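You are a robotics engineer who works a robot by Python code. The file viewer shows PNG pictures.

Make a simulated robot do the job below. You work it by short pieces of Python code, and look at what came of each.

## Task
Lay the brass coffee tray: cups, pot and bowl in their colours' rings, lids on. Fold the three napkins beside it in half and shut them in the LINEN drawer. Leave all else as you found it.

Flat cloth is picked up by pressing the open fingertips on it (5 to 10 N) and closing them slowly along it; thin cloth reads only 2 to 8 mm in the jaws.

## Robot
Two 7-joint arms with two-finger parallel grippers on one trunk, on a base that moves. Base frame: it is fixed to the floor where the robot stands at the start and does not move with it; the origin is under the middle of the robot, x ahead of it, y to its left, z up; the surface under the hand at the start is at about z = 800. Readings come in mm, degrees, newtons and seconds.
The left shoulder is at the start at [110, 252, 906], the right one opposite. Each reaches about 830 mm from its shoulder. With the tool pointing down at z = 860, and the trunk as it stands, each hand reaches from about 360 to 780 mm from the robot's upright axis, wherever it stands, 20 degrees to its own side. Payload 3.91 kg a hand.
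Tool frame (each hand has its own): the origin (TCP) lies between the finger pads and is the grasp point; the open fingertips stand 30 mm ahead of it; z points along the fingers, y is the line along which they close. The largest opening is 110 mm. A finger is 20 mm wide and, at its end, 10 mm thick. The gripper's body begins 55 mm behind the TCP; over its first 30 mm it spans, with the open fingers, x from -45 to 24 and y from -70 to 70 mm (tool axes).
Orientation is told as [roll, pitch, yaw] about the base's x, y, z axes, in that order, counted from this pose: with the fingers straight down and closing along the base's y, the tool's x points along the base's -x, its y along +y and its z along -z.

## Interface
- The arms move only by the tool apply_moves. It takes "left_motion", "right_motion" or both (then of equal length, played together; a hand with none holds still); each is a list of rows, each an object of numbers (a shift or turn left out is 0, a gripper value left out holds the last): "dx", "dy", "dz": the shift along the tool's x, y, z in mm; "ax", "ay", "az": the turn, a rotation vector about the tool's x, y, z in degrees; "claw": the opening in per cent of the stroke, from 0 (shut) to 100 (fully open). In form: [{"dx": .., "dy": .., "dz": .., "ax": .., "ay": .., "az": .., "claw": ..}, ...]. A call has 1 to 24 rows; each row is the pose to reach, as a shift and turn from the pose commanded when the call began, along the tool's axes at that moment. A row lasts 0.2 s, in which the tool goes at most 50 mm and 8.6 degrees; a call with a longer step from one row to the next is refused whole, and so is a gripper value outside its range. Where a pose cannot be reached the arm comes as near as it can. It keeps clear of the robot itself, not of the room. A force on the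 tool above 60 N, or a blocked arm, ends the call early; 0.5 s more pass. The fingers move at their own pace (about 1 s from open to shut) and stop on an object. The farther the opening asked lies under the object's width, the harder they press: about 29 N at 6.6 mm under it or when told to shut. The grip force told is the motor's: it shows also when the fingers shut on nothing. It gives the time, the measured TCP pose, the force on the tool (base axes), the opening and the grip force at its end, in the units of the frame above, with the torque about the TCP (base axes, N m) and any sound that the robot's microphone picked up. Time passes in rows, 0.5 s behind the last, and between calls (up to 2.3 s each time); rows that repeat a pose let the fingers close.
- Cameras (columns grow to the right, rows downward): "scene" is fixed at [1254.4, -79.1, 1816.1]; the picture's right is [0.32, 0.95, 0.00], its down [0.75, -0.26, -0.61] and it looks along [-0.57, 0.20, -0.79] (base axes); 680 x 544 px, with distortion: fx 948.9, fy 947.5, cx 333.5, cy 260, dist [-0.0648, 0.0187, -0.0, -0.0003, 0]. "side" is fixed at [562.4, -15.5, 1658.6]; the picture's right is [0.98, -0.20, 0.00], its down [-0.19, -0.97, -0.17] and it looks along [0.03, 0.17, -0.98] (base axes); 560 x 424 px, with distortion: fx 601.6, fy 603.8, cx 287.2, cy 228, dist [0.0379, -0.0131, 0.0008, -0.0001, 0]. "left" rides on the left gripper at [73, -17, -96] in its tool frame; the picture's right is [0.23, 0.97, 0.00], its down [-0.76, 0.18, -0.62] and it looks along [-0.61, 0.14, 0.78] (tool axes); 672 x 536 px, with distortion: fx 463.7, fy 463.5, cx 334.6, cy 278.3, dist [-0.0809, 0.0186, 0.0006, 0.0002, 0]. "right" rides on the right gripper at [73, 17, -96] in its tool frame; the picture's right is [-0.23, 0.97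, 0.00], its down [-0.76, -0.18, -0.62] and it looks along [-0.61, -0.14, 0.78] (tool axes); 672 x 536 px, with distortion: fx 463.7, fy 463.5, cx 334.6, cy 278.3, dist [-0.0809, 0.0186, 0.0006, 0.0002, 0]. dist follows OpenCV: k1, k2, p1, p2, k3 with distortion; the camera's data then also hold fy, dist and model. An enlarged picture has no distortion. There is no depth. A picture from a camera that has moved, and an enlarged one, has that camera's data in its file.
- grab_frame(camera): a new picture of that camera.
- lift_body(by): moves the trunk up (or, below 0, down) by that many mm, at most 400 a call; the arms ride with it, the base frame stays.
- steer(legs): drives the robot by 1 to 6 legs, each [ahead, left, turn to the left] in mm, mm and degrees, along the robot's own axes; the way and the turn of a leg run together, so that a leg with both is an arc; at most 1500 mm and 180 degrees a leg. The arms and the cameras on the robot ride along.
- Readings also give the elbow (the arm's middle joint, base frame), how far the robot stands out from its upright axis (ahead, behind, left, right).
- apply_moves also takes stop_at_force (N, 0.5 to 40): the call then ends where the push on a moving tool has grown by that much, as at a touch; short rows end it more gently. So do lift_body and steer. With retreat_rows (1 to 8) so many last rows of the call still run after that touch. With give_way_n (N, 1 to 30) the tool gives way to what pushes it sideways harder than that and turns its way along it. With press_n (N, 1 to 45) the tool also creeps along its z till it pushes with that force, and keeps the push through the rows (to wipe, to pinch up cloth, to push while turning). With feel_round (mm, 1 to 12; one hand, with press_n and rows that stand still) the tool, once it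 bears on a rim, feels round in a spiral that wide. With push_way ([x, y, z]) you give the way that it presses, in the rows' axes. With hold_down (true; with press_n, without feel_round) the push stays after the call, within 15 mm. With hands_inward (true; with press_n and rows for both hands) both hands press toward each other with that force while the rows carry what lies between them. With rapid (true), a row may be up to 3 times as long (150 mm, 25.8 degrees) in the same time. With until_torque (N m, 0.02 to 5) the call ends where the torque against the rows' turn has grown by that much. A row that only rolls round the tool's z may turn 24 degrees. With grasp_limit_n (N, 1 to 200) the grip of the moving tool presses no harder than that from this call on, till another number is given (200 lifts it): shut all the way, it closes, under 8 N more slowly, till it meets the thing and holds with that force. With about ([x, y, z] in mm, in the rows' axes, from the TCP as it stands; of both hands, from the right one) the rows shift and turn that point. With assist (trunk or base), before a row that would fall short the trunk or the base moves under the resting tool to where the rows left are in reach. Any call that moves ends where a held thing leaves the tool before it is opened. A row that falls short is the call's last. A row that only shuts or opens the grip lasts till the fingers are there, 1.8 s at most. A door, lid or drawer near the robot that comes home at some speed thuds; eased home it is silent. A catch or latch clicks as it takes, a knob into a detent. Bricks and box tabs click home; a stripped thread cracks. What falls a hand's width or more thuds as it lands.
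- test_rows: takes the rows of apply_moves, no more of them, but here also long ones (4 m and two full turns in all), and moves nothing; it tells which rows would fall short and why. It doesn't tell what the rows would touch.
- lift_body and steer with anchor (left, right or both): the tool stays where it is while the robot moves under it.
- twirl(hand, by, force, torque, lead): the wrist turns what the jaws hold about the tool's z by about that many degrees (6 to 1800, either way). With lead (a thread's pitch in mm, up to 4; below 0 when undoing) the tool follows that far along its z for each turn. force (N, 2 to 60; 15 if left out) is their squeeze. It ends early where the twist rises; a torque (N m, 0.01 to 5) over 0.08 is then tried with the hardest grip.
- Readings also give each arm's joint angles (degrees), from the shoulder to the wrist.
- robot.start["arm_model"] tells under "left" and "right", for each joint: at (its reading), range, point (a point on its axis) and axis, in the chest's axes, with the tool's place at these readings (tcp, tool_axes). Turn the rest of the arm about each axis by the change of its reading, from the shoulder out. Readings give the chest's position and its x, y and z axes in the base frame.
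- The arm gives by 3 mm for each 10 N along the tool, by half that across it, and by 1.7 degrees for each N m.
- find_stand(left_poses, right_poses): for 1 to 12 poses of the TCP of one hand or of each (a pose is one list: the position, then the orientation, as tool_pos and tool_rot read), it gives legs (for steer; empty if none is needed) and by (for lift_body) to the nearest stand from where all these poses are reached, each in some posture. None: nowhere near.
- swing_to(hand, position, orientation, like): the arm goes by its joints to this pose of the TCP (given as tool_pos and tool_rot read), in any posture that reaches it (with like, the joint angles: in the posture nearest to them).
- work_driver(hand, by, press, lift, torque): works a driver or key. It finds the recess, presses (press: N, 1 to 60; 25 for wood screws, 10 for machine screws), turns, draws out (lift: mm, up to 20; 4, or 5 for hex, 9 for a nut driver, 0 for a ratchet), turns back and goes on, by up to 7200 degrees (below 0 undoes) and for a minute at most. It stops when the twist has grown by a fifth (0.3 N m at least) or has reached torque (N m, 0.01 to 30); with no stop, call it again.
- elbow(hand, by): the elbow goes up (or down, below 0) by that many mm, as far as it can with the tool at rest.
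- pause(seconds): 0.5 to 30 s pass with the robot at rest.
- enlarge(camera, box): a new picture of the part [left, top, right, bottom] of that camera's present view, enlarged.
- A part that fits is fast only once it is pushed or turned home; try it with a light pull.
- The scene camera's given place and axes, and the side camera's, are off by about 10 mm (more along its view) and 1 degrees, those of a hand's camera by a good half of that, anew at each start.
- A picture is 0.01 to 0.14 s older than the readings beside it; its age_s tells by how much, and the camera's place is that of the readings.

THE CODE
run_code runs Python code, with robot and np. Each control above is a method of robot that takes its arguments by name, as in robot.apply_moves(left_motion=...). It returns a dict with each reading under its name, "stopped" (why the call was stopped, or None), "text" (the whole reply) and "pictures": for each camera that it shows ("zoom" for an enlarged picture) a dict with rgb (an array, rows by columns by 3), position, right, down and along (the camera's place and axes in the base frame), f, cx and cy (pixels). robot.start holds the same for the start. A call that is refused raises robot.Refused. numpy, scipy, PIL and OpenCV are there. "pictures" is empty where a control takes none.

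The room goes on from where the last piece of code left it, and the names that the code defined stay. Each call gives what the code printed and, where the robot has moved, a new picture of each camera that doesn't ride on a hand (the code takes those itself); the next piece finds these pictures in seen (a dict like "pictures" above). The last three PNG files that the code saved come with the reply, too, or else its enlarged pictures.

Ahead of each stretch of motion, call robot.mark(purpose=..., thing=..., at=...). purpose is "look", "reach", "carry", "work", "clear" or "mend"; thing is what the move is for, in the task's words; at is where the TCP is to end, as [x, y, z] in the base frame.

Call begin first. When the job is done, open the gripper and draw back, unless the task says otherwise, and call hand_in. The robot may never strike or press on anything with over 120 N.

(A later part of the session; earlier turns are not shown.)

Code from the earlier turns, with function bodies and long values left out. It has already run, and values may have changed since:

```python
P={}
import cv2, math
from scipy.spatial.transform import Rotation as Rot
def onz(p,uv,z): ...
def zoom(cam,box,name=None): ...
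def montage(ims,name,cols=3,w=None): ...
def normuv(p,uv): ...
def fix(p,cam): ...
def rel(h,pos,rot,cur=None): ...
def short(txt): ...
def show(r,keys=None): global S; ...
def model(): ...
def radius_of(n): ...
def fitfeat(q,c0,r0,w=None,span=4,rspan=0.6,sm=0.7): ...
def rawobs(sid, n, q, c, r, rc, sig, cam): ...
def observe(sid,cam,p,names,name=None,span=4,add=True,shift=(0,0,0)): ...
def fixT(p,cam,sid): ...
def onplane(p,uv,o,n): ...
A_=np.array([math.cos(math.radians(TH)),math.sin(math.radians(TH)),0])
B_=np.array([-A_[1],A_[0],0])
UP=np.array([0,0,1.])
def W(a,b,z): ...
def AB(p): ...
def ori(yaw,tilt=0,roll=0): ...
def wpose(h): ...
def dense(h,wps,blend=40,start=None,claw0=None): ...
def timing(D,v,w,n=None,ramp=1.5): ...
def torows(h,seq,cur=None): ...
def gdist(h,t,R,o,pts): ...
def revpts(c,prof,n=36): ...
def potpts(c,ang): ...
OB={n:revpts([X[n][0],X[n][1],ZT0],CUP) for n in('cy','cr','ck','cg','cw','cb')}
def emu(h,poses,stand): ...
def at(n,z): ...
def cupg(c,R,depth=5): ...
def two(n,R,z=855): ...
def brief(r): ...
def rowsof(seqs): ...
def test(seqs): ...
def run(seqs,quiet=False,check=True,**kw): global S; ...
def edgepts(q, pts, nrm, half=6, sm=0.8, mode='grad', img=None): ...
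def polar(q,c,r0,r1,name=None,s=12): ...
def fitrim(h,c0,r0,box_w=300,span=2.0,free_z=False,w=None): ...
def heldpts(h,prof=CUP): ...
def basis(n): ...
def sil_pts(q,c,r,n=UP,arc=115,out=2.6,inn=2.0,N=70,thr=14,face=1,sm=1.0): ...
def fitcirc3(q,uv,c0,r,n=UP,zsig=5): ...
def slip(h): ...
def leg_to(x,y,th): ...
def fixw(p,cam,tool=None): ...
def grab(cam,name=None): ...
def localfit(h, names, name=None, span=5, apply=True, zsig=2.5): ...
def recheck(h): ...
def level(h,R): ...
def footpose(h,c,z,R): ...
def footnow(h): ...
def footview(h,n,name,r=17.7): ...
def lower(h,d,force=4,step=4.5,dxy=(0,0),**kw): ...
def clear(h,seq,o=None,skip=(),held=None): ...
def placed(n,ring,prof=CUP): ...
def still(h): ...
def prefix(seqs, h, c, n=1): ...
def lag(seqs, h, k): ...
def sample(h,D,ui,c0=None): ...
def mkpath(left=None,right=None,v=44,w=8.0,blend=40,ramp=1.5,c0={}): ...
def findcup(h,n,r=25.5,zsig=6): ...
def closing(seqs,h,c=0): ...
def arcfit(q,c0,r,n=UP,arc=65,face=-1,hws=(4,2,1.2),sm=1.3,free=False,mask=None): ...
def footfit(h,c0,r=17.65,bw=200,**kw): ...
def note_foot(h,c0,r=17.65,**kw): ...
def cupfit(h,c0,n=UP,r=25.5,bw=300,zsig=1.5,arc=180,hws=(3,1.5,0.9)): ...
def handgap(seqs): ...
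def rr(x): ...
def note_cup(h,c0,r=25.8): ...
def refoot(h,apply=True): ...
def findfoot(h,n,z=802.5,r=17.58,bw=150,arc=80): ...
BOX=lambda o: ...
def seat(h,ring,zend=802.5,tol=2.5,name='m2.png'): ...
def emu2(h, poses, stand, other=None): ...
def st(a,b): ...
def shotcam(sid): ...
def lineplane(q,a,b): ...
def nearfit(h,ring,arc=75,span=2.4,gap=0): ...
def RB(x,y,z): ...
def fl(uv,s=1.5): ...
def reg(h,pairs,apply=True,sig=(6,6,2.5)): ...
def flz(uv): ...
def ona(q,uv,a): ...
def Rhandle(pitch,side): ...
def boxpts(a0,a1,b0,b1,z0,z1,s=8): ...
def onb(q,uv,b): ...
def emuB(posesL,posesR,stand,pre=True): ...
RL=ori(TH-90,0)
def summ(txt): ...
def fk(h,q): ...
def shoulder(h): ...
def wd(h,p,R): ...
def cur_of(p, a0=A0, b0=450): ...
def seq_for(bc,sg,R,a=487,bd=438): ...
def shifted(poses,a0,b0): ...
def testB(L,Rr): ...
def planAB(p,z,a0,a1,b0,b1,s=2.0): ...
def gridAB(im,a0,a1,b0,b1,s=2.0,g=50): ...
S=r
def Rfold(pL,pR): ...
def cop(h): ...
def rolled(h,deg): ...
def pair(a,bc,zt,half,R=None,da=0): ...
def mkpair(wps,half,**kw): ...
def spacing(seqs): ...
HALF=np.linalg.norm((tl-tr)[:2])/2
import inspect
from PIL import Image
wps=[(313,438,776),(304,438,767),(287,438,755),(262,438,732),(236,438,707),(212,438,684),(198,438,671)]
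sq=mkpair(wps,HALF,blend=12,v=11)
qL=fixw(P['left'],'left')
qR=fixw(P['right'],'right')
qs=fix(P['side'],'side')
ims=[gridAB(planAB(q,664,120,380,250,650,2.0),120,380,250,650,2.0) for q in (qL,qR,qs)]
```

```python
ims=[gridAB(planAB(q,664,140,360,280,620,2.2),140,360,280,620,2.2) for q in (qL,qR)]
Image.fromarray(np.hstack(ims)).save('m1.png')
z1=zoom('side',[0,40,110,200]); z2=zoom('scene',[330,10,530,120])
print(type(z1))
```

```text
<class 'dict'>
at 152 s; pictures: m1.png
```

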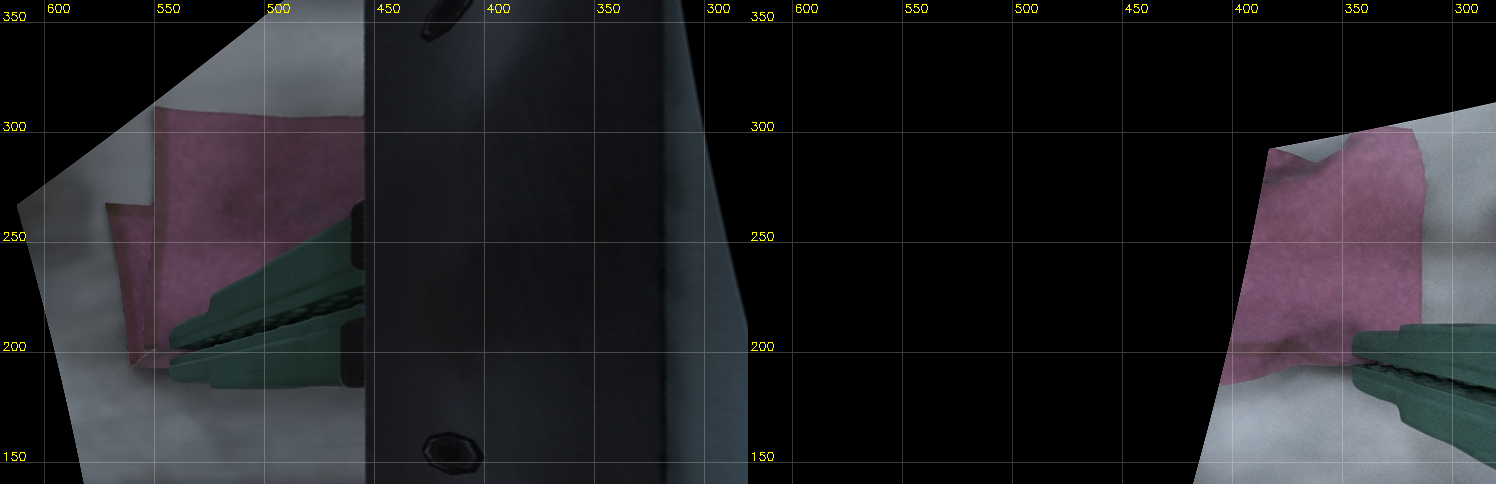

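```python
print('wall foot L',np.round(AB(onz(qL,(113,60),662))),np.round(AB(onz(qL,(120,300),662))))
print('wall foot R',np.round(AB(onz(qR,(20,135),662))),np.round(AB(onz(qR,(160,340),662))))
print('apex',np.round(AB(onb(qL,(362,168),558))),np.round(AB(onb(qL,(366,151),558))))
def leanR(t,R=None): return Rot.from_rotvec(B_*math.radians(t)).as_matrix()@(RL if R is None else R)
def fpose(a,b,z,t,o,R=None):
    # pose from the inner tip edge of the far (+a) finger
    R=leanR(t,R);y=R[:,1]*np.sign(R[:,1]@A_)
    return W(a,b,z)-R[:,2]*30-y*o/2,R
bL,bR=536.3,339.7
def test_pose(a,z,t,o):
    for h,b in(('left',bL),('right',bR)):
        p,R=fpose(a,b,z,t,o);print(h,(a,z,t,o),clear(h,[(p,R,o)]),int(wd(h,p,R)))
test_pose(190,669,20,2);test_pose(190,669,20,32);test_pose(176,675,20,32);test_pose(232,668,20,50);test_pose(186,668,20,36)
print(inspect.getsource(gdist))
zz=zoom('left',[300,100,420,200],'zl')
```

```text
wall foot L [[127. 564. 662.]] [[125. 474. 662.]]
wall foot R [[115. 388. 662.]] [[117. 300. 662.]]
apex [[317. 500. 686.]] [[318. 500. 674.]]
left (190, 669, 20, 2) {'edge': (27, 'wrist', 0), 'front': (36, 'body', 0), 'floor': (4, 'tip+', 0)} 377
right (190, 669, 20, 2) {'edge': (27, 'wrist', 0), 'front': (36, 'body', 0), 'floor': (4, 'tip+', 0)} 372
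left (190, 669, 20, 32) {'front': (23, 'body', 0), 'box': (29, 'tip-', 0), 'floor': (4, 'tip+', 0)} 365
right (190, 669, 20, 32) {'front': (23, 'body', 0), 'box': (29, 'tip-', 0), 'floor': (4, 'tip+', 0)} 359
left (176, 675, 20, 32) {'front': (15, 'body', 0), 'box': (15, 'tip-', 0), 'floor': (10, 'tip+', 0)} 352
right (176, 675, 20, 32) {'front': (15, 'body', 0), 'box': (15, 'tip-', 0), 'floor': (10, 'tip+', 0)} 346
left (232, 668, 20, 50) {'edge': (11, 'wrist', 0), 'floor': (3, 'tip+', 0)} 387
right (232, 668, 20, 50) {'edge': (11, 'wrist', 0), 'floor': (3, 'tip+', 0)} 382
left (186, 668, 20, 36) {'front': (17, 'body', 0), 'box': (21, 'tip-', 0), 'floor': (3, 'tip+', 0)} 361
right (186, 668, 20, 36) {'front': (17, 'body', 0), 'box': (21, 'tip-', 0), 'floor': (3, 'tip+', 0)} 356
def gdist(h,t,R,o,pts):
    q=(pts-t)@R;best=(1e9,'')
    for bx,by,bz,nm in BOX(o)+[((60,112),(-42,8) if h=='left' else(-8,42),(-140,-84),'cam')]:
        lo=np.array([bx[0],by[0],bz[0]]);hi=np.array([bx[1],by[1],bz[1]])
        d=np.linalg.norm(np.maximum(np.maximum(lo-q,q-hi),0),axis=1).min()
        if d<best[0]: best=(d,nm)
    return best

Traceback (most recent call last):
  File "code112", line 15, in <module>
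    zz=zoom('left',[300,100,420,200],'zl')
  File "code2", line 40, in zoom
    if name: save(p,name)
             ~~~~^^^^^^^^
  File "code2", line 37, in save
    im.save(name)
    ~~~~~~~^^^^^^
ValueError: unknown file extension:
at 152 s; pictures: 829_zoom.png
```

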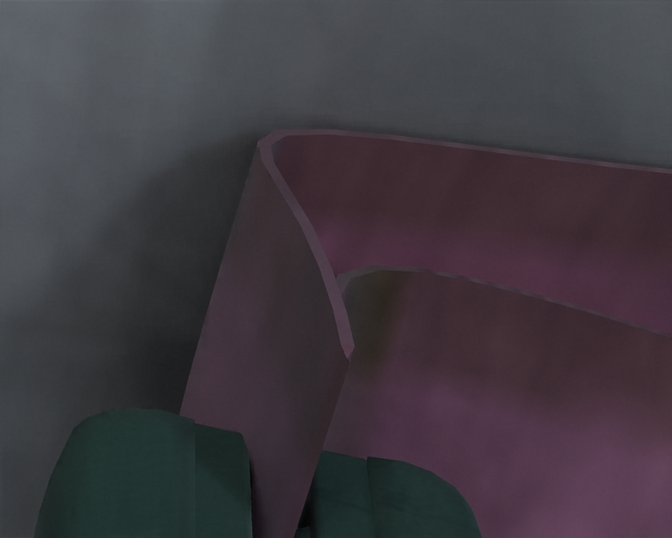

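```python
def frows(spec,bs=None,R=None):
    # spec rows: (a,z,tilt,geom opening,commanded opening)
    bs=bs or {'left':bL,'right':bR}
    return {h:[(*fpose(a,b,z,t,o,R),c) for a,z,t,o,c in spec] for h,b in bs.items()}
spec=[(198,670.5,4,2,None),(195,670,11,2,None),(192,669.5,17,2,None),(190,669.5,20,2,None),(189,669.5,20,16,None),(186,670,20,30,30),(180,671,20,30,30),(176,674,20,30,30),(175,681,20,30,30),(177,690,20,30,30)]
spec[4]=(189,669.5,20,14,14)
sq=frows(spec)
for h in sq: print(h,clear(h,sq[h],o=30))
print(test(sq))
robot.mark(purpose='work',thing='pink napkin: lay the fold down and let go',at=[float(x) for x in sq['left'][-1][0]])
r=run(sq)
for c in ['left','right']: grab(c)
Image.fromarray(np.hstack([P['left']['rgb'],P['right']['rgb']])).save('h.png')
qL=fixw(P['left'],'left');qR=fixw(P['right'],'right')
ims=[gridAB(planAB(q,664,120,360,280,620,2.2),120,360,280,620,2.2) for q in (qL,qR)]
Image.fromarray(np.hstack(ims)).save('m1.png')
```

```text
left {'front': (14, 'body', 7), 'box': (16, 'tip-', 8), 'floor': (0, 'tip+', 3), 'edge': (27, 'wrist', 3)}
right {'front': (14, 'body', 7), 'box': (16, 'tip-', 8), 'floor': (0, 'tip+', 3), 'edge': (27, 'wrist', 3)}
every row is in reach
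t=154.4 stop=None
 left: w=[50.1, 561.3, 724.0] rot=[-19.7, -0.1, -77.2] F=[0.3, -0.3, 0.2] T=[0.04, 0.01, -0.03] op=29.6 gf=0.0 q=[89, 30, -101, 126, 73, -83, 8]
 right: w=[93.7, 369.9, 723.8] rot=[-19.7, -0.3, -77.4] F=[0.1, -0.5, 0.7] T=[0.06, -0.03, -0.02] op=29.6 gf=0.1 q=[91, 34, -104, 127, -108, 80, 6]
 left joints allow a turn about the tool's z of: [180.0, -180.0]
 right joints allow a turn about the tool's z of: [170.0, -180.0]
 stops so far: 1
at 154 s; pictures: scene, side, h.png, m1.png
```

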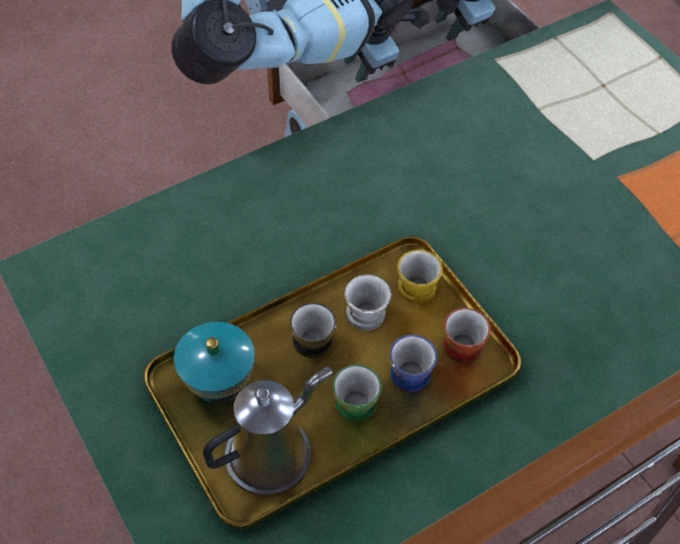

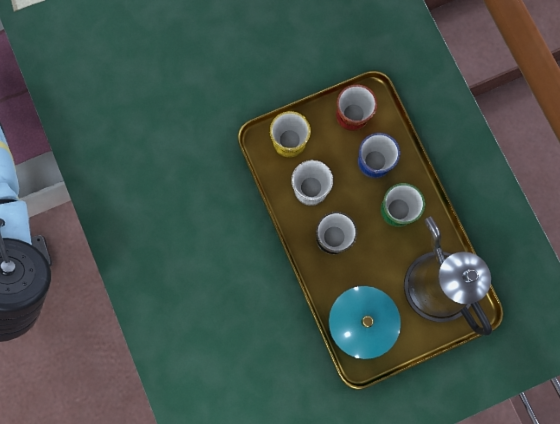

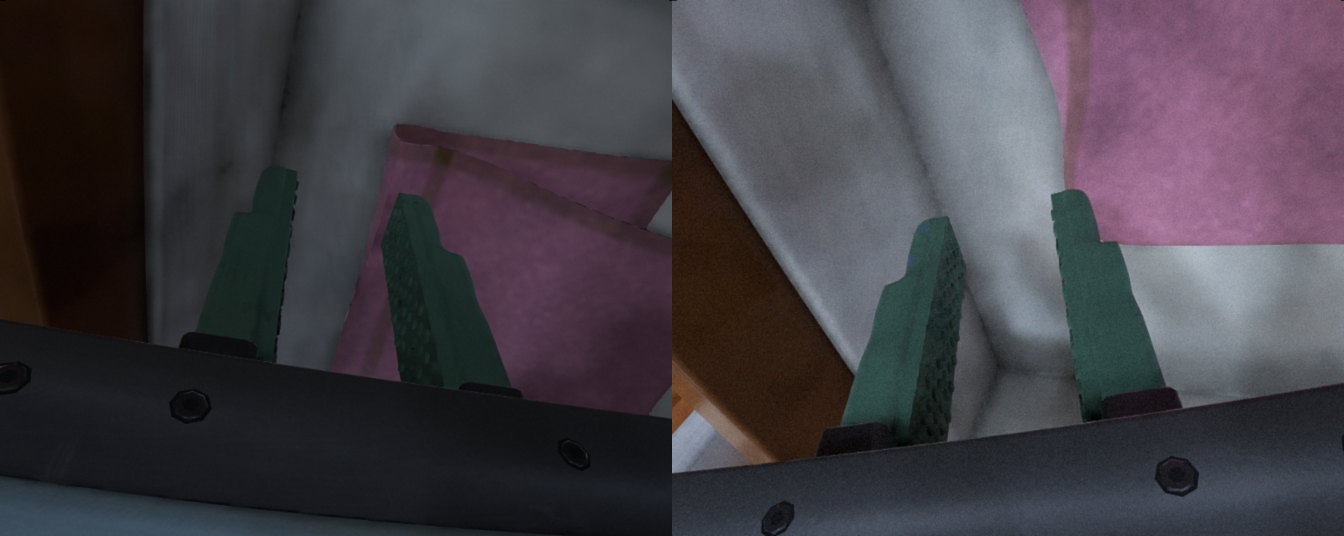

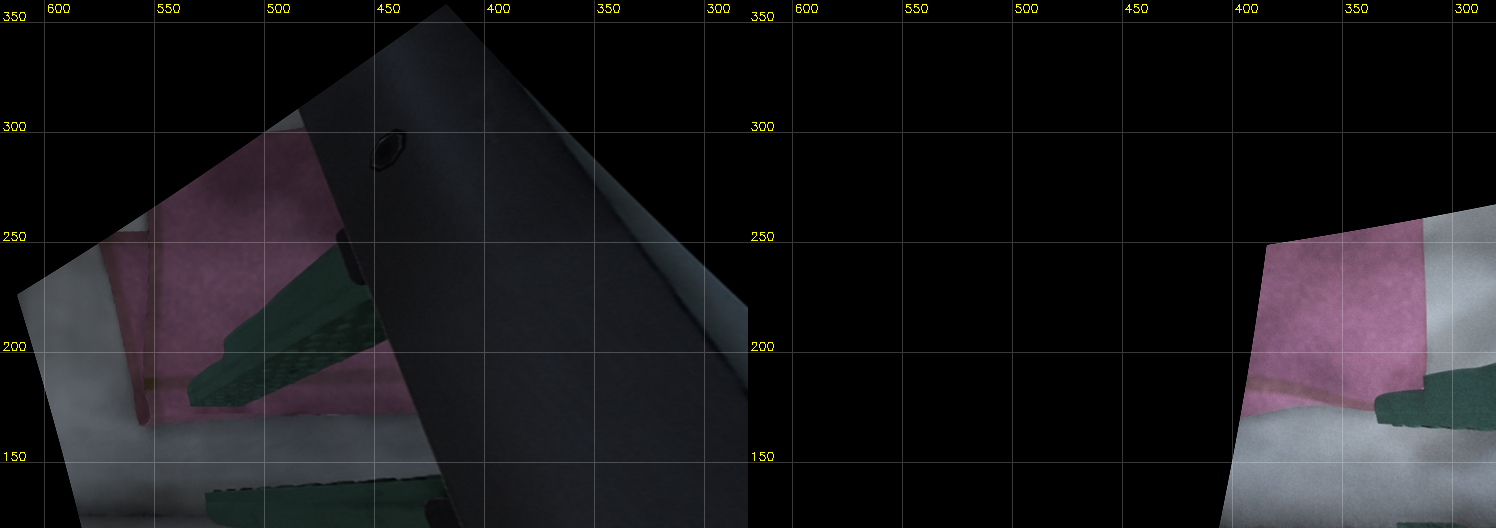

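```python
p1,R1=fpose(205,528,688,12,0);p2,R2=fpose(233,522,680,5,0);p3,R3=fpose(234,522,670,5,0)
sq=mkpath(left=[(p1,R1,0),(p2,R2,0),(p3,R3,0)],v=20,blend=10,c0={'left':30})
print(len(sq['left']),clear('left',sq['left']),[c for _,_,c in sq['left']])
robot.mark(purpose='mend',thing='pink napkin: even out the fold',at=[float(x) for x in p3])
r=run(sq)
F0=np.array(S['left_force'])
r=run({'left':[still('left')]*4},press_n=3)
t,R=wpose('left');print('tip',np.round(AB(t+R[:,2]*30),1))
grab('left');Image.fromarray(P['left']['rgb']).save('h.png')
```

```text
6 {'front': (29, 'body', 0), 'box': (25, 'tip-', 0), 'floor': (7, 'tip+', 5), 'edge': (20, 'body', 5)} [25.822711246461733, 14.33518910493165, 1.7971448286451448, 0.0, 0.0, 0.0]
t=156.0 stop=None
 left: w=[114.5, 561.4, 698.8] rot=[-5.6, 0.1, -77.2] F=[0.2, 0.1, 0.1] T=[0.01, 0.02, -0.03] op=0.0 gf=21.3 q=[91, 26, -103, 120, 60, -82, 9]
 right: w=[93.6, 370.2, 723.4] rot=[-19.7, -0.3, -77.4] F=[0.0, -0.4, 0.3] T=[0.05, -0.01, -0.02] op=29.6 gf=0.1 q=[91, 34, -104, 127, -108, 80, 6]
 left joints allow a turn about the tool's z of: [200.0, -190.0]
 stops so far: 1
t=157.2 stop=None
 left: w=[114.0, 561.6, 695.3] rot=[-5.6, 0.1, -77.2] F=[0.4, 0.0, 0.4] T=[0.0, 0.04, -0.01] op=0.0 gf=21.3 q=[91, 26, -103, 120, 60, -81, 8]
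 right: w=[93.6, 370.1, 723.3] rot=[-19.7, -0.3, -77.4] F=[0.0, -0.3, 0.3] T=[0.04, -0.02, -0.01] op=29.6 gf=0.1 q=[91, 34, -104, 127, -108, 80, 6]
 left_mean force: [0.37, 0.05, 0.39]
 right_mean force: [0.05, -0.32, 0.35]
 left joints allow a turn about the tool's z of: [200.0, -190.0]
 stops so far: 1
tip [232.7 522.4 665.4]
at 157 s; pictures: scene, side, h.png
```

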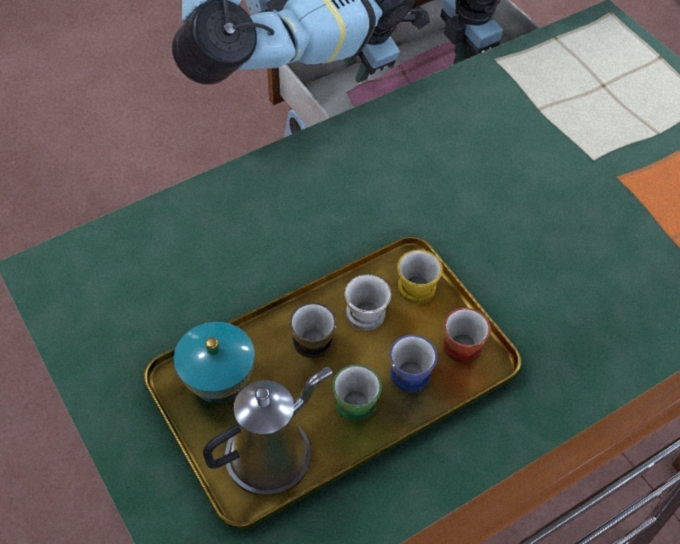

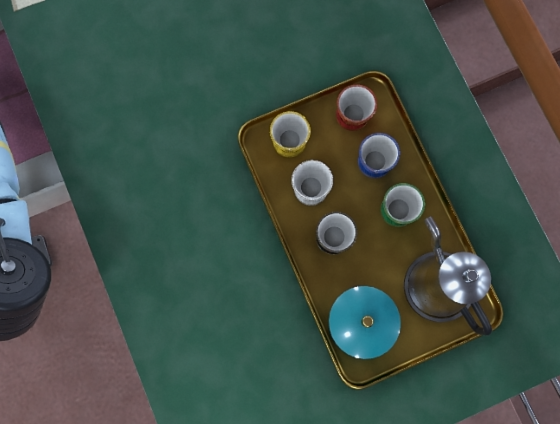

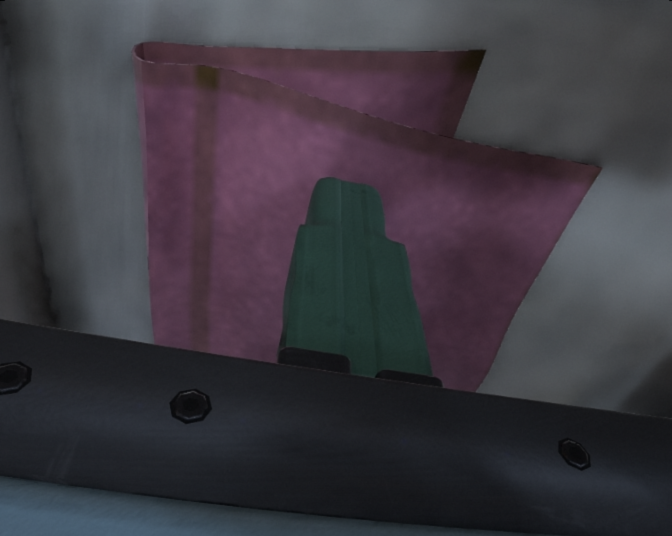

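```python
r=run({'left':[still('left')]*7},press_n=3)
t,R=wpose('left');print('tip',np.round(AB(t+R[:,2]*30),1))
grab('left');Image.fromarray(P['left']['rgb']).save('h.png')
```

```text
t=159.0 stop=None
 left: w=[113.8, 561.1, 689.2] rot=[-5.6, 0.1, -77.2] F=[0.4, 0.1, 1.1] T=[0.01, 0.04, -0.02] op=0.0 gf=20.9 q=[90, 26, -104, 119, 59, -81, 8]
 right: w=[93.6, 370.1, 723.3] rot=[-19.7, -0.3, -77.4] F=[0.1, -0.3, 0.3] T=[0.04, -0.01, -0.01] op=29.6 gf=0.0 q=[91, 34, -104, 127, -108, 80, 6]
 left_mean force: [0.37, 0.0, 0.4]
 right_mean force: [0.03, -0.3, 0.34]
 left joints allow a turn about the tool's z of: [200.0, -200.0]
 stops so far: 1
tip [232.4 522.  659.3]
at 159 s; pictures: scene, side, h.png
```

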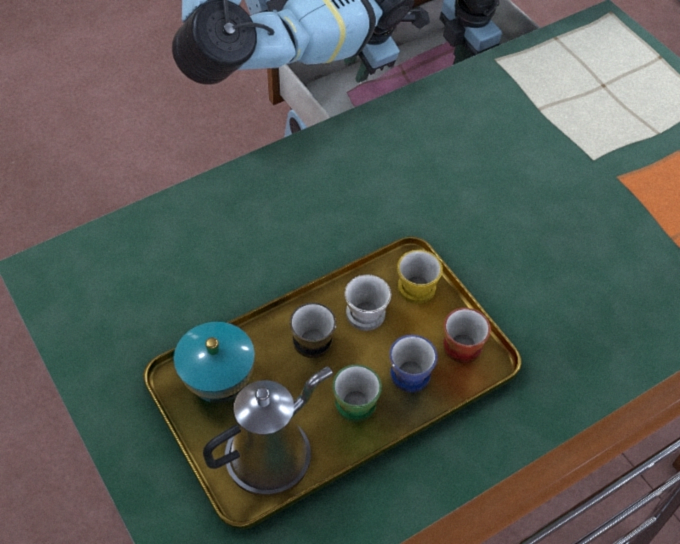

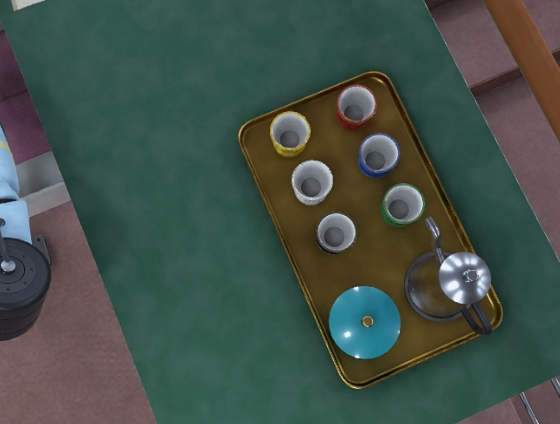

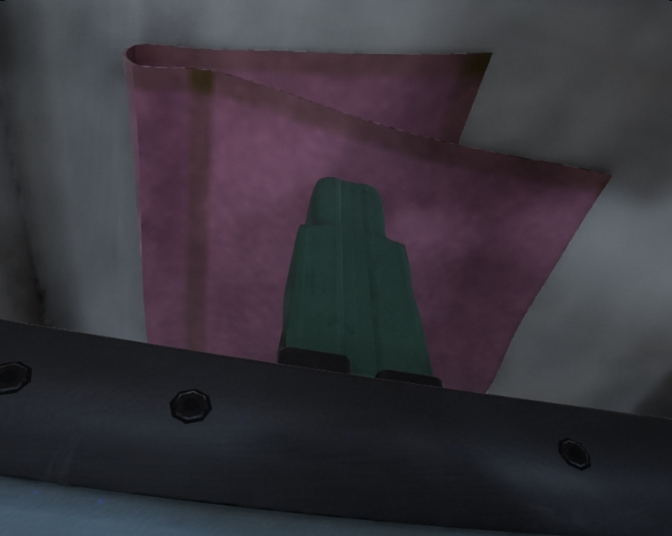

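```python
qL=fixw(P['left'],'left')
cb=AB(onz(qL,(491,53),657))[0];ct=AB(onz(qL,(611,176),659))[0];print(np.round(cb),np.round(ct),np.round(AB(onz(qL,(128,50),660))))
t,R=wpose('left')
d=-40*A_+7*B_
fr=[0,0,0.06,0.17,0.3,0.43,0.56,0.69,0.82,0.94,1,1]
seq=[(t+d*f,R,None) for f in fr]
print(clear('left',seq))
robot.mark(purpose='mend',thing='pink napkin: slide the top layer till the hems meet',at=[float(x) for x in seq[-1][0]])
r=run({'left':seq},press_n=3)
t,R=wpose('left');print('tip',np.round(AB(t+R[:,2]*30),1))
grab('left');grab('right');Image.fromarray(np.hstack([P['left']['rgb'],P['right']['rgb']])).save('h.png')
```

```text
[259. 575. 657.] [304. 554. 659.] [[167. 554. 660.]]
{'edge': (21, 'body', 0), 'floor': (0, 'tip+', 0), 'box': (18, 'body', 10), 'front': (15, 'body', 11)}
t=161.5 stop=None
 left: w=[73.2, 559.5, 689.0] rot=[-5.3, 0.1, -77.2] F=[0.9, -0.1, 1.0] T=[0.01, 0.06, -0.03] op=0.0 gf=21.6 q=[88, 27, -106, 125, 54, -83, 14]
 right: w=[93.6, 370.1, 723.3] rot=[-19.7, -0.3, -77.4] F=[0.1, -0.3, 0.2] T=[0.03, -0.01, 0.0] op=29.6 gf=0.0 q=[91, 34, -104, 127, -108, 80, 6]
 left joints allow a turn about the tool's z of: [210.0, -190.0]
 stops so far: 1
tip [192.6 529.4 659.1]
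at 162 s; pictures: scene, side, h.png
```

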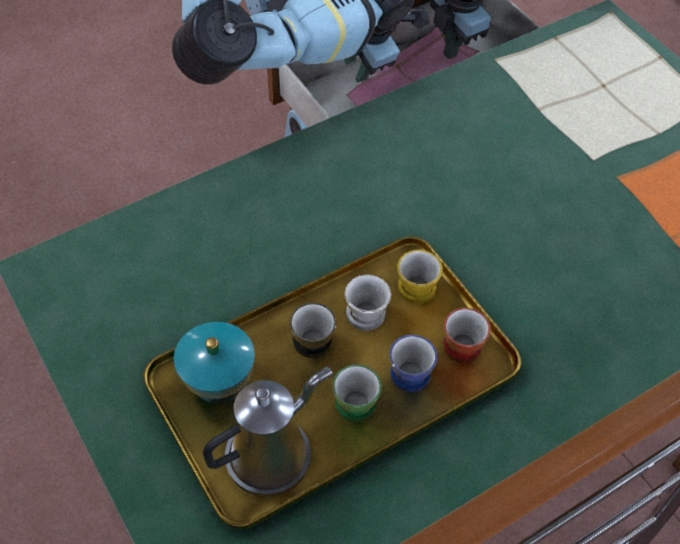

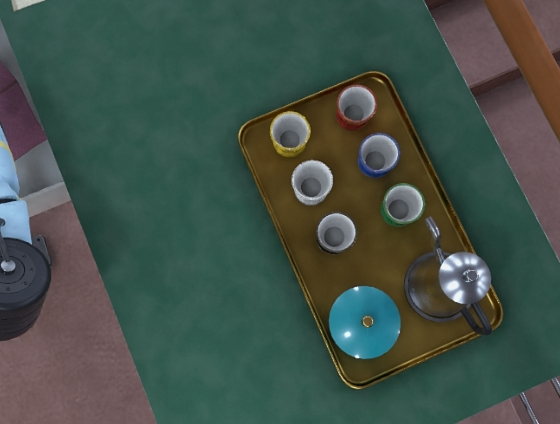

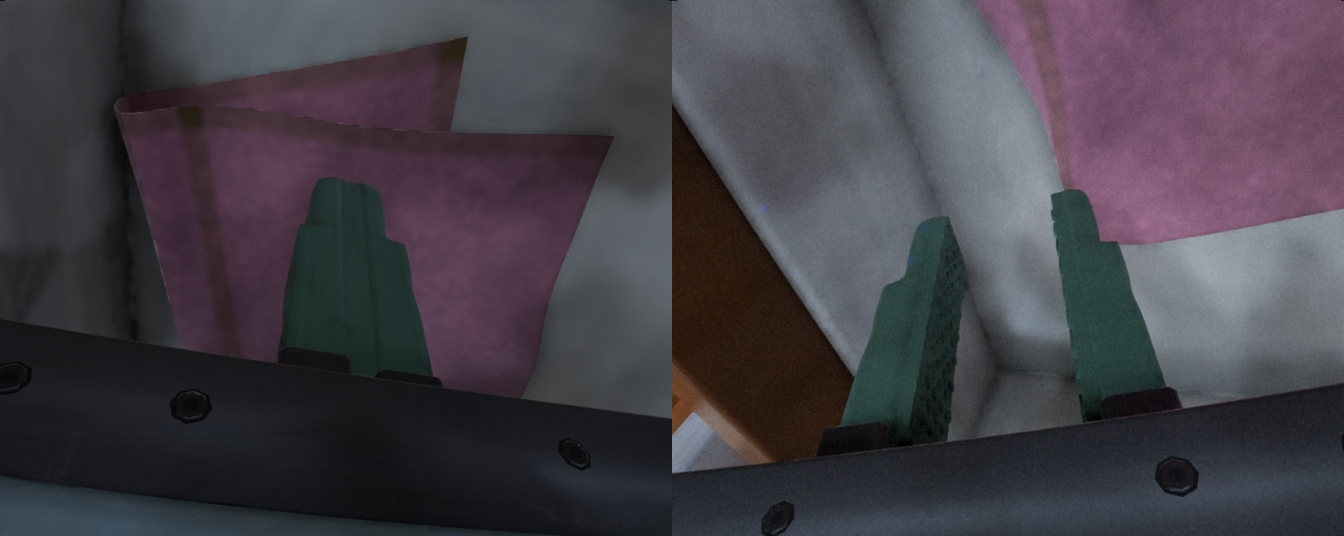

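```python
OB['floor'][:,2]=656
qL=fixw(P['left'],'left');qR=fixw(P['right'],'right');grab('side');qs=fix(P['side'],'side')
for nm,uv,z in [('bottom corner',(467,37),657),('bottom hem',(451,131),657),('top corner',(613,136),658),('top hem',(551,285),658),('top hem2',(522,397),658),('fold',(116,103),661),('fold2',(178,340),661),('wall',(122,80),656),('wall',(135,330),656)]:
    print(nm,np.round(AB(onz(qL,uv,z)))[0])
ims=[gridAB(planAB(q,658,100,340,280,620,1.55),100,340,280,620,1.55) for q in (qL,qR,qs)]
Image.fromarray(np.hstack(ims)).save('m1.png')
```

```text
bottom corner [212. 584. 657.]
bottom hem [216. 561. 657.]
top corner [259. 572. 658.]
top hem [268. 521. 658.]
top hem2 [285. 465. 658.]
fold [124. 547. 661.]
fold2 [144. 456. 661.]
wall [123. 552. 656.]
wall [124. 451. 656.]
at 162 s; pictures: m1.png
```

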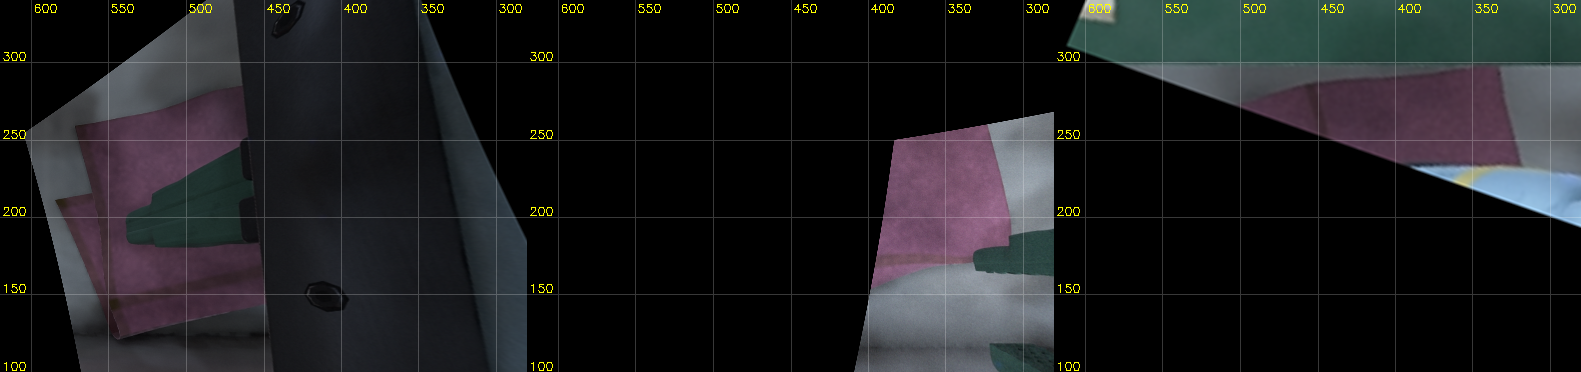

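```python
t,R=wpose('left')
wp=[(t+UP*12,R,None),(*fpose(262,543,673,-10,0),None),(*fpose(264,543,660.5,-10,0),None)]
sq=mkpath(left=wp,v=24,blend=8)
pe,Re=fpose(224,554,659,-10,0)
print(len(sq['left']),clear('left',sq['left']),clear('left',[(pe,Re,0)]),wd('left',pe,Re),test({'left':[(pe,Re,None)]}))
robot.mark(purpose='mend',thing='pink napkin: push the overhanging top layer back',at=[float(x) for x in wp[-1][0]])
r=run(sq,quiet=True)
r=run({'left':[still('left')]*5},press_n=3)
t,R=wpose('left');print('tip',np.round(AB(t+R[:,2]*30),1))
grab('left');Image.fromarray(P['left']['rgb']).save('h.png')
```

```text
5 {'front': (15, 'body', 0), 'box': (25, 'body', 0), 'floor': (3, 'tip-', 4), 'edge': (18, 'body', 3)} {'front': (19, 'body', 0), 'box': (16, 'body', 0), 'floor': (2, 'tip-', 0)} 321.96160067196655 every row is in reach
t=164.2 stop=None
 left: w=[132.2, 586.7, 688.7] rot=[10.0, 0.1, -77.0] F=[0.1, 0.3, 2.9] T=[0.06, 0.06, -0.01] op=0.0 gf=21.3 q=[90, 30, -107, 125, 41, -84, 14]
 right: w=[93.5, 370.1, 723.3] rot=[-19.7, -0.3, -77.4] F=[0.0, -0.3, 0.3] T=[0.04, -0.02, -0.01] op=29.6 gf=0.0 q=[91, 34, -104, 127, -108, 80, 6]
 left_mean force: [0.33, 0.31, 2.54]
 right_mean force: [0.0, -0.29, 0.28]
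 left joints allow a turn about the tool's z of: [220.0, -240.0]
 stops so far: 1
tip [264.1 542.9 659.2]
at 164 s; pictures: scene, side, h.png
```

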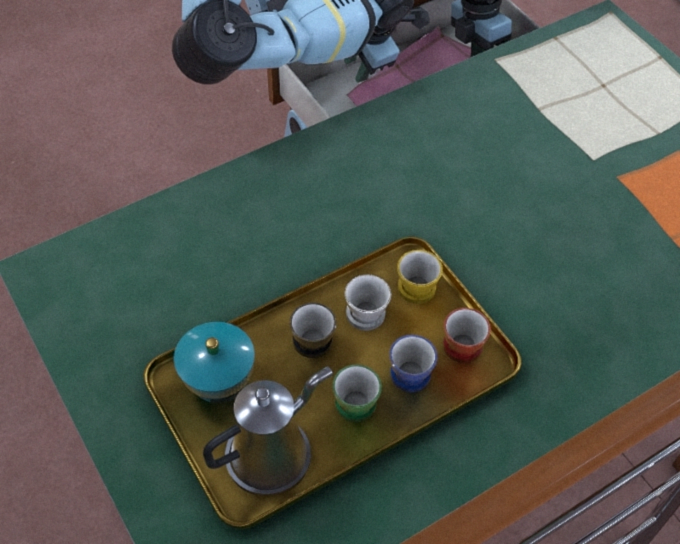

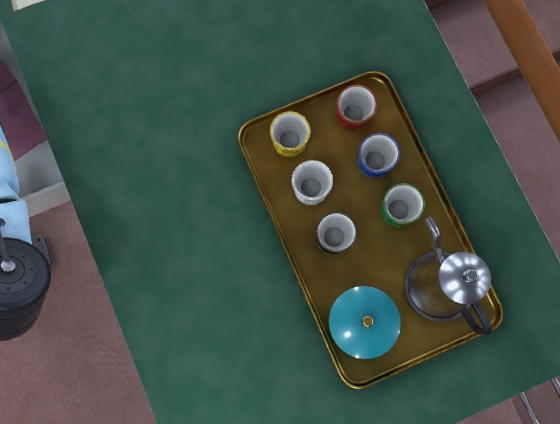

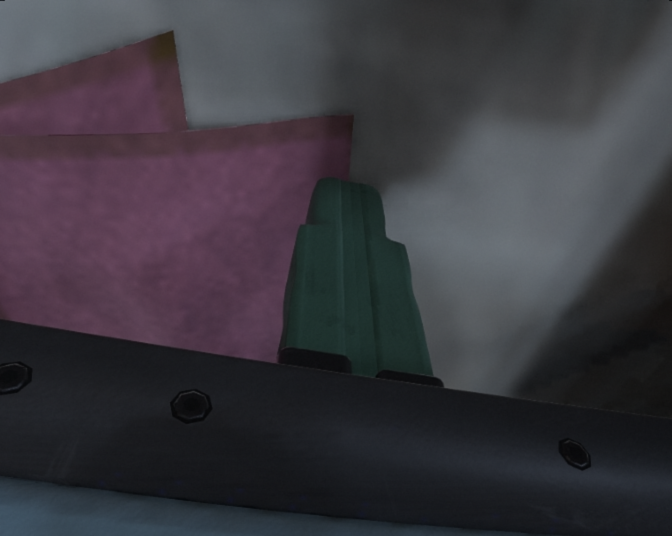

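```python
t,R=wpose('left')
d=-40*A_+11*B_
fr=[0.05,0.15,0.28,0.41,0.54,0.67,0.80,0.93,1,1]
seq=[(t+d*f,R,None) for f in fr]
robot.mark(purpose='mend',thing='pink napkin: bring the top corner onto the bottom corner',at=[float(x) for x in seq[-1][0]])
r=run({'left':seq},press_n=3)
t,R=wpose('left');print('tip',np.round(AB(t+R[:,2]*30),1))
grab('left');grab('right');Image.fromarray(np.hstack([P['left']['rgb'],P['right']['rgb']])).save('h.png')
zz=zoom('scene',[330,10,510,120],'z.png')
```

```text
t=166.4 stop=None
 left: w=[91.7, 588.5, 688.6] rot=[10.2, -0.1, -76.9] F=[1.8, 0.1, 4.6] T=[0.01, 0.03, 0.0] op=0.0 gf=21.2 q=[87, 31, -109, 131, 35, -87, 18]
 right: w=[93.5, 370.1, 723.3] rot=[-19.7, -0.3, -77.4] F=[0.0, -0.2, 0.3] T=[0.03, -0.02, -0.01] op=29.6 gf=0.1 q=[91, 34, -104, 127, -108, 80, 6]
 left joints allow a turn about the tool's z of: [230.0, -230.0]
 stops so far: 1
tip [225.1 553.5 659.1]
at 167 s; pictures: scene, side, h.png, z.png
```

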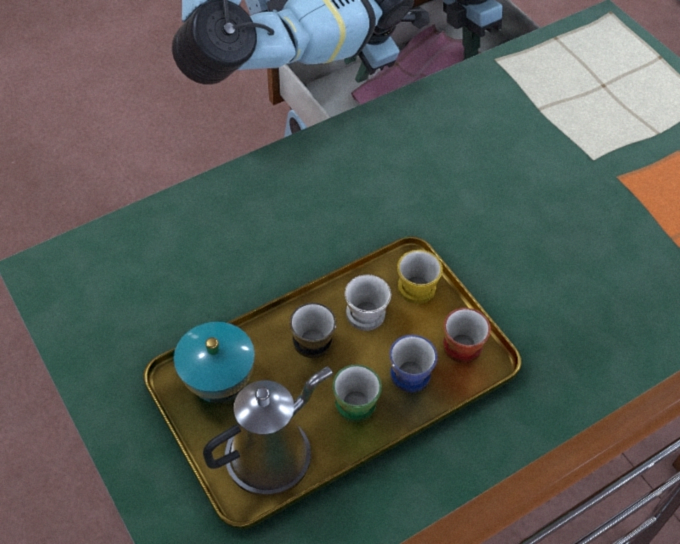

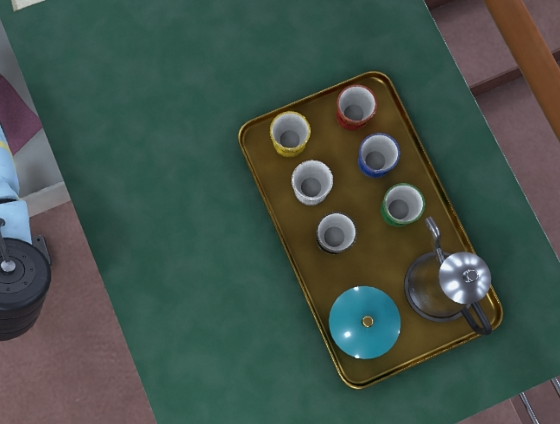

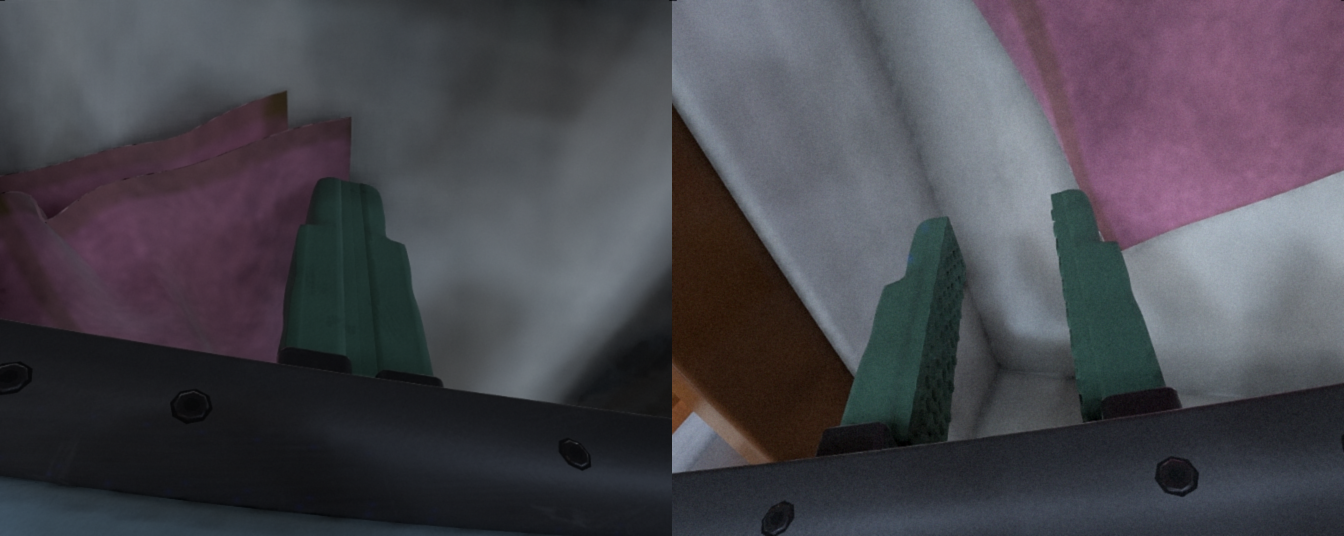

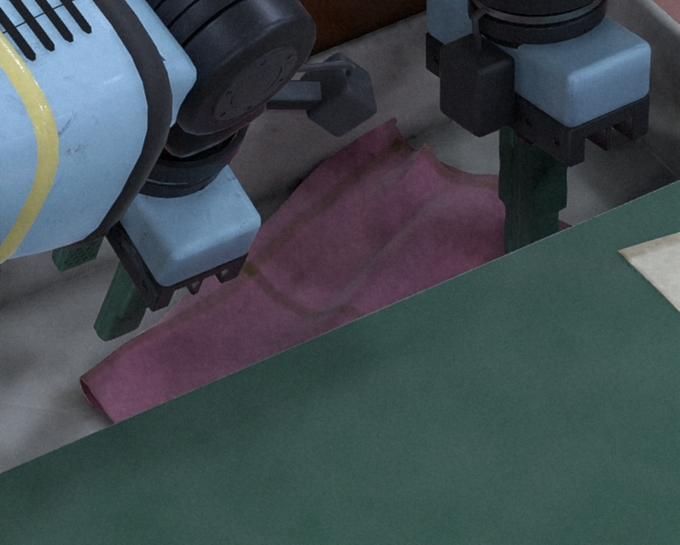

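```python
qL=fixw(P['left'],'left');qR=fixw(P['right'],'right');grab('side');qs=fix(P['side'],'side')
for nm,uv,z in [('bottom corner',(287,91),657),('top corner',(351,117),658),('top hem',(350,177),658),('bottom edge',(0,176),657),('ridge top',(48,220),676),('valley',(20,191),661)]:
    print(nm,np.round(AB(onz(qL,uv,z)))[0])
ims=[gridAB(planAB(q,658,100,340,280,620,1.55),100,340,280,620,1.55) for q in (qL,qR,qs)]
Image.fromarray(np.hstack(ims)).save('m1.png')
qz=fix(zz,'scene')
Image.fromarray(gridAB(planAB(qz,660,80,300,280,620,3),80,300,280,620,3)).save('m2.png')
```

```text
bottom corner [203. 586. 657.]
top corner [221. 582. 658.]
top hem [225. 564. 658.]
bottom edge [130. 552. 657.]
ridge top [148. 552. 676.]
valley [136. 550. 661.]
at 167 s; pictures: m1.png, m2.png
```

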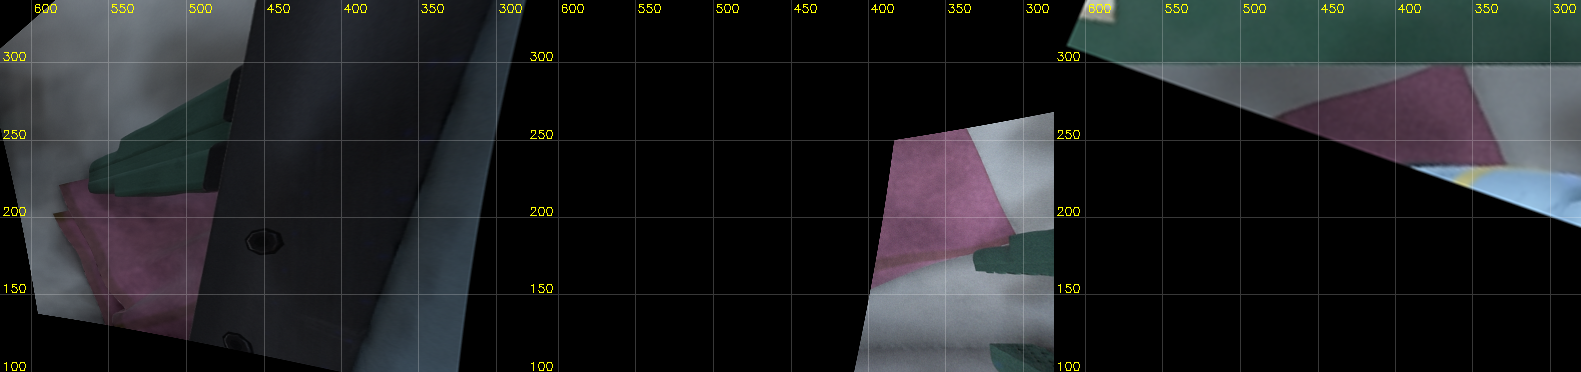

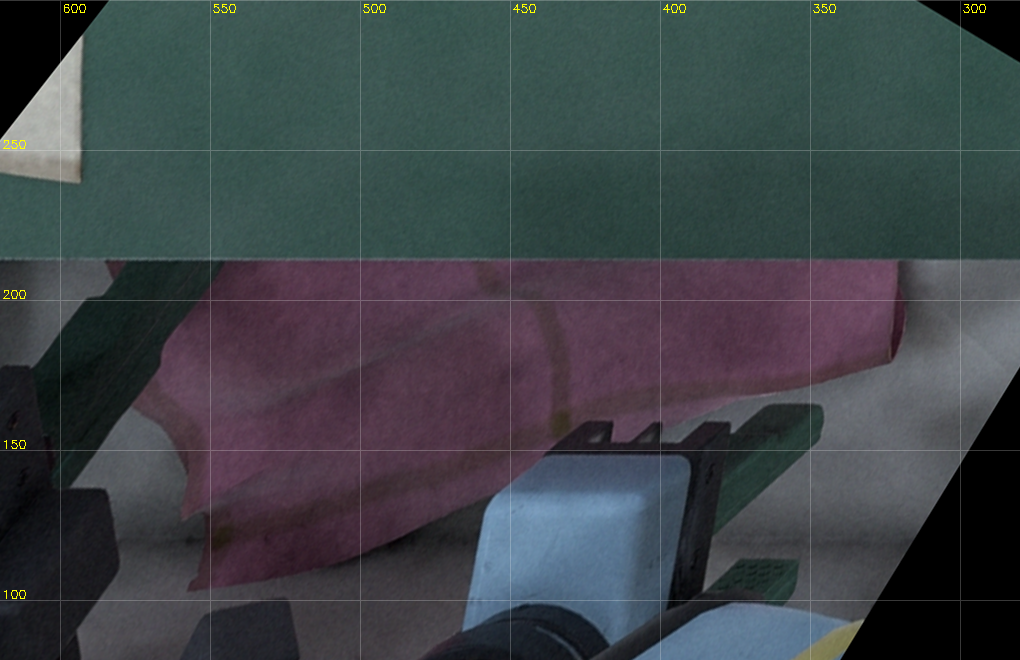

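```python
t,R=wpose('left')
seq=[(t+UP*4,R,None),(*fpose(213,552,665,-4,0),None),(*fpose(205,551,663,0,0),None),(*fpose(205,551,659,0,0),None)]
print(clear('left',seq))
robot.mark(purpose='mend',thing='pink napkin: draw it back square, off the wall',at=[float(x) for x in fpose(262,535,659,-7,0)[0]])
r=run({'left':seq},quiet=True)
fr=[0,0,0,0.04,0.13,0.26,0.39,0.52,0.65,0.78,0.91,1,1]
seq=[(*fpose(205+57*f,551-14*f,659+1.0*f,-7*f,0),None) for f in fr]
print(clear('left',seq))
r=run({'left':seq},press_n=3)
t,R=wpose('left');print('tip',np.round(AB(t+R[:,2]*30),1))
grab('left');grab('right');Image.fromarray(np.hstack([P['left']['rgb'],P['right']['rgb']])).save('h.png')
zz=zoom('scene',[330,10,510,120],'z.png')
```

```text
{'front': (19, 'body', 3), 'box': (15, 'body', 3), 'floor': (3, 'tip+', 3)}
{'front': (19, 'body', 2), 'box': (15, 'body', 2), 'floor': (3, 'tip-', 12), 'edge': (15, 'body', 11)}
t=170.4 stop=None
 left: w=[133.1, 581.4, 689.3] rot=[6.8, 0.0, -77.2] F=[-0.2, 0.0, 2.0] T=[0.01, 0.07, -0.03] op=0.0 gf=21.5 q=[89, 29, -104, 123, 44, -83, 11]
 right: w=[93.5, 370.1, 723.4] rot=[-19.7, -0.3, -77.4] F=[-0.1, -0.4, 0.3] T=[0.05, -0.02, -0.01] op=29.6 gf=0.1 q=[91, 34, -104, 127, -108, 80, 6]
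 left joints allow a turn about the tool's z of: [220.0, -240.0]
 stops so far: 1
tip [262.2 537.4 659.5]
at 171 s; pictures: scene, side, h.png, z.png
```

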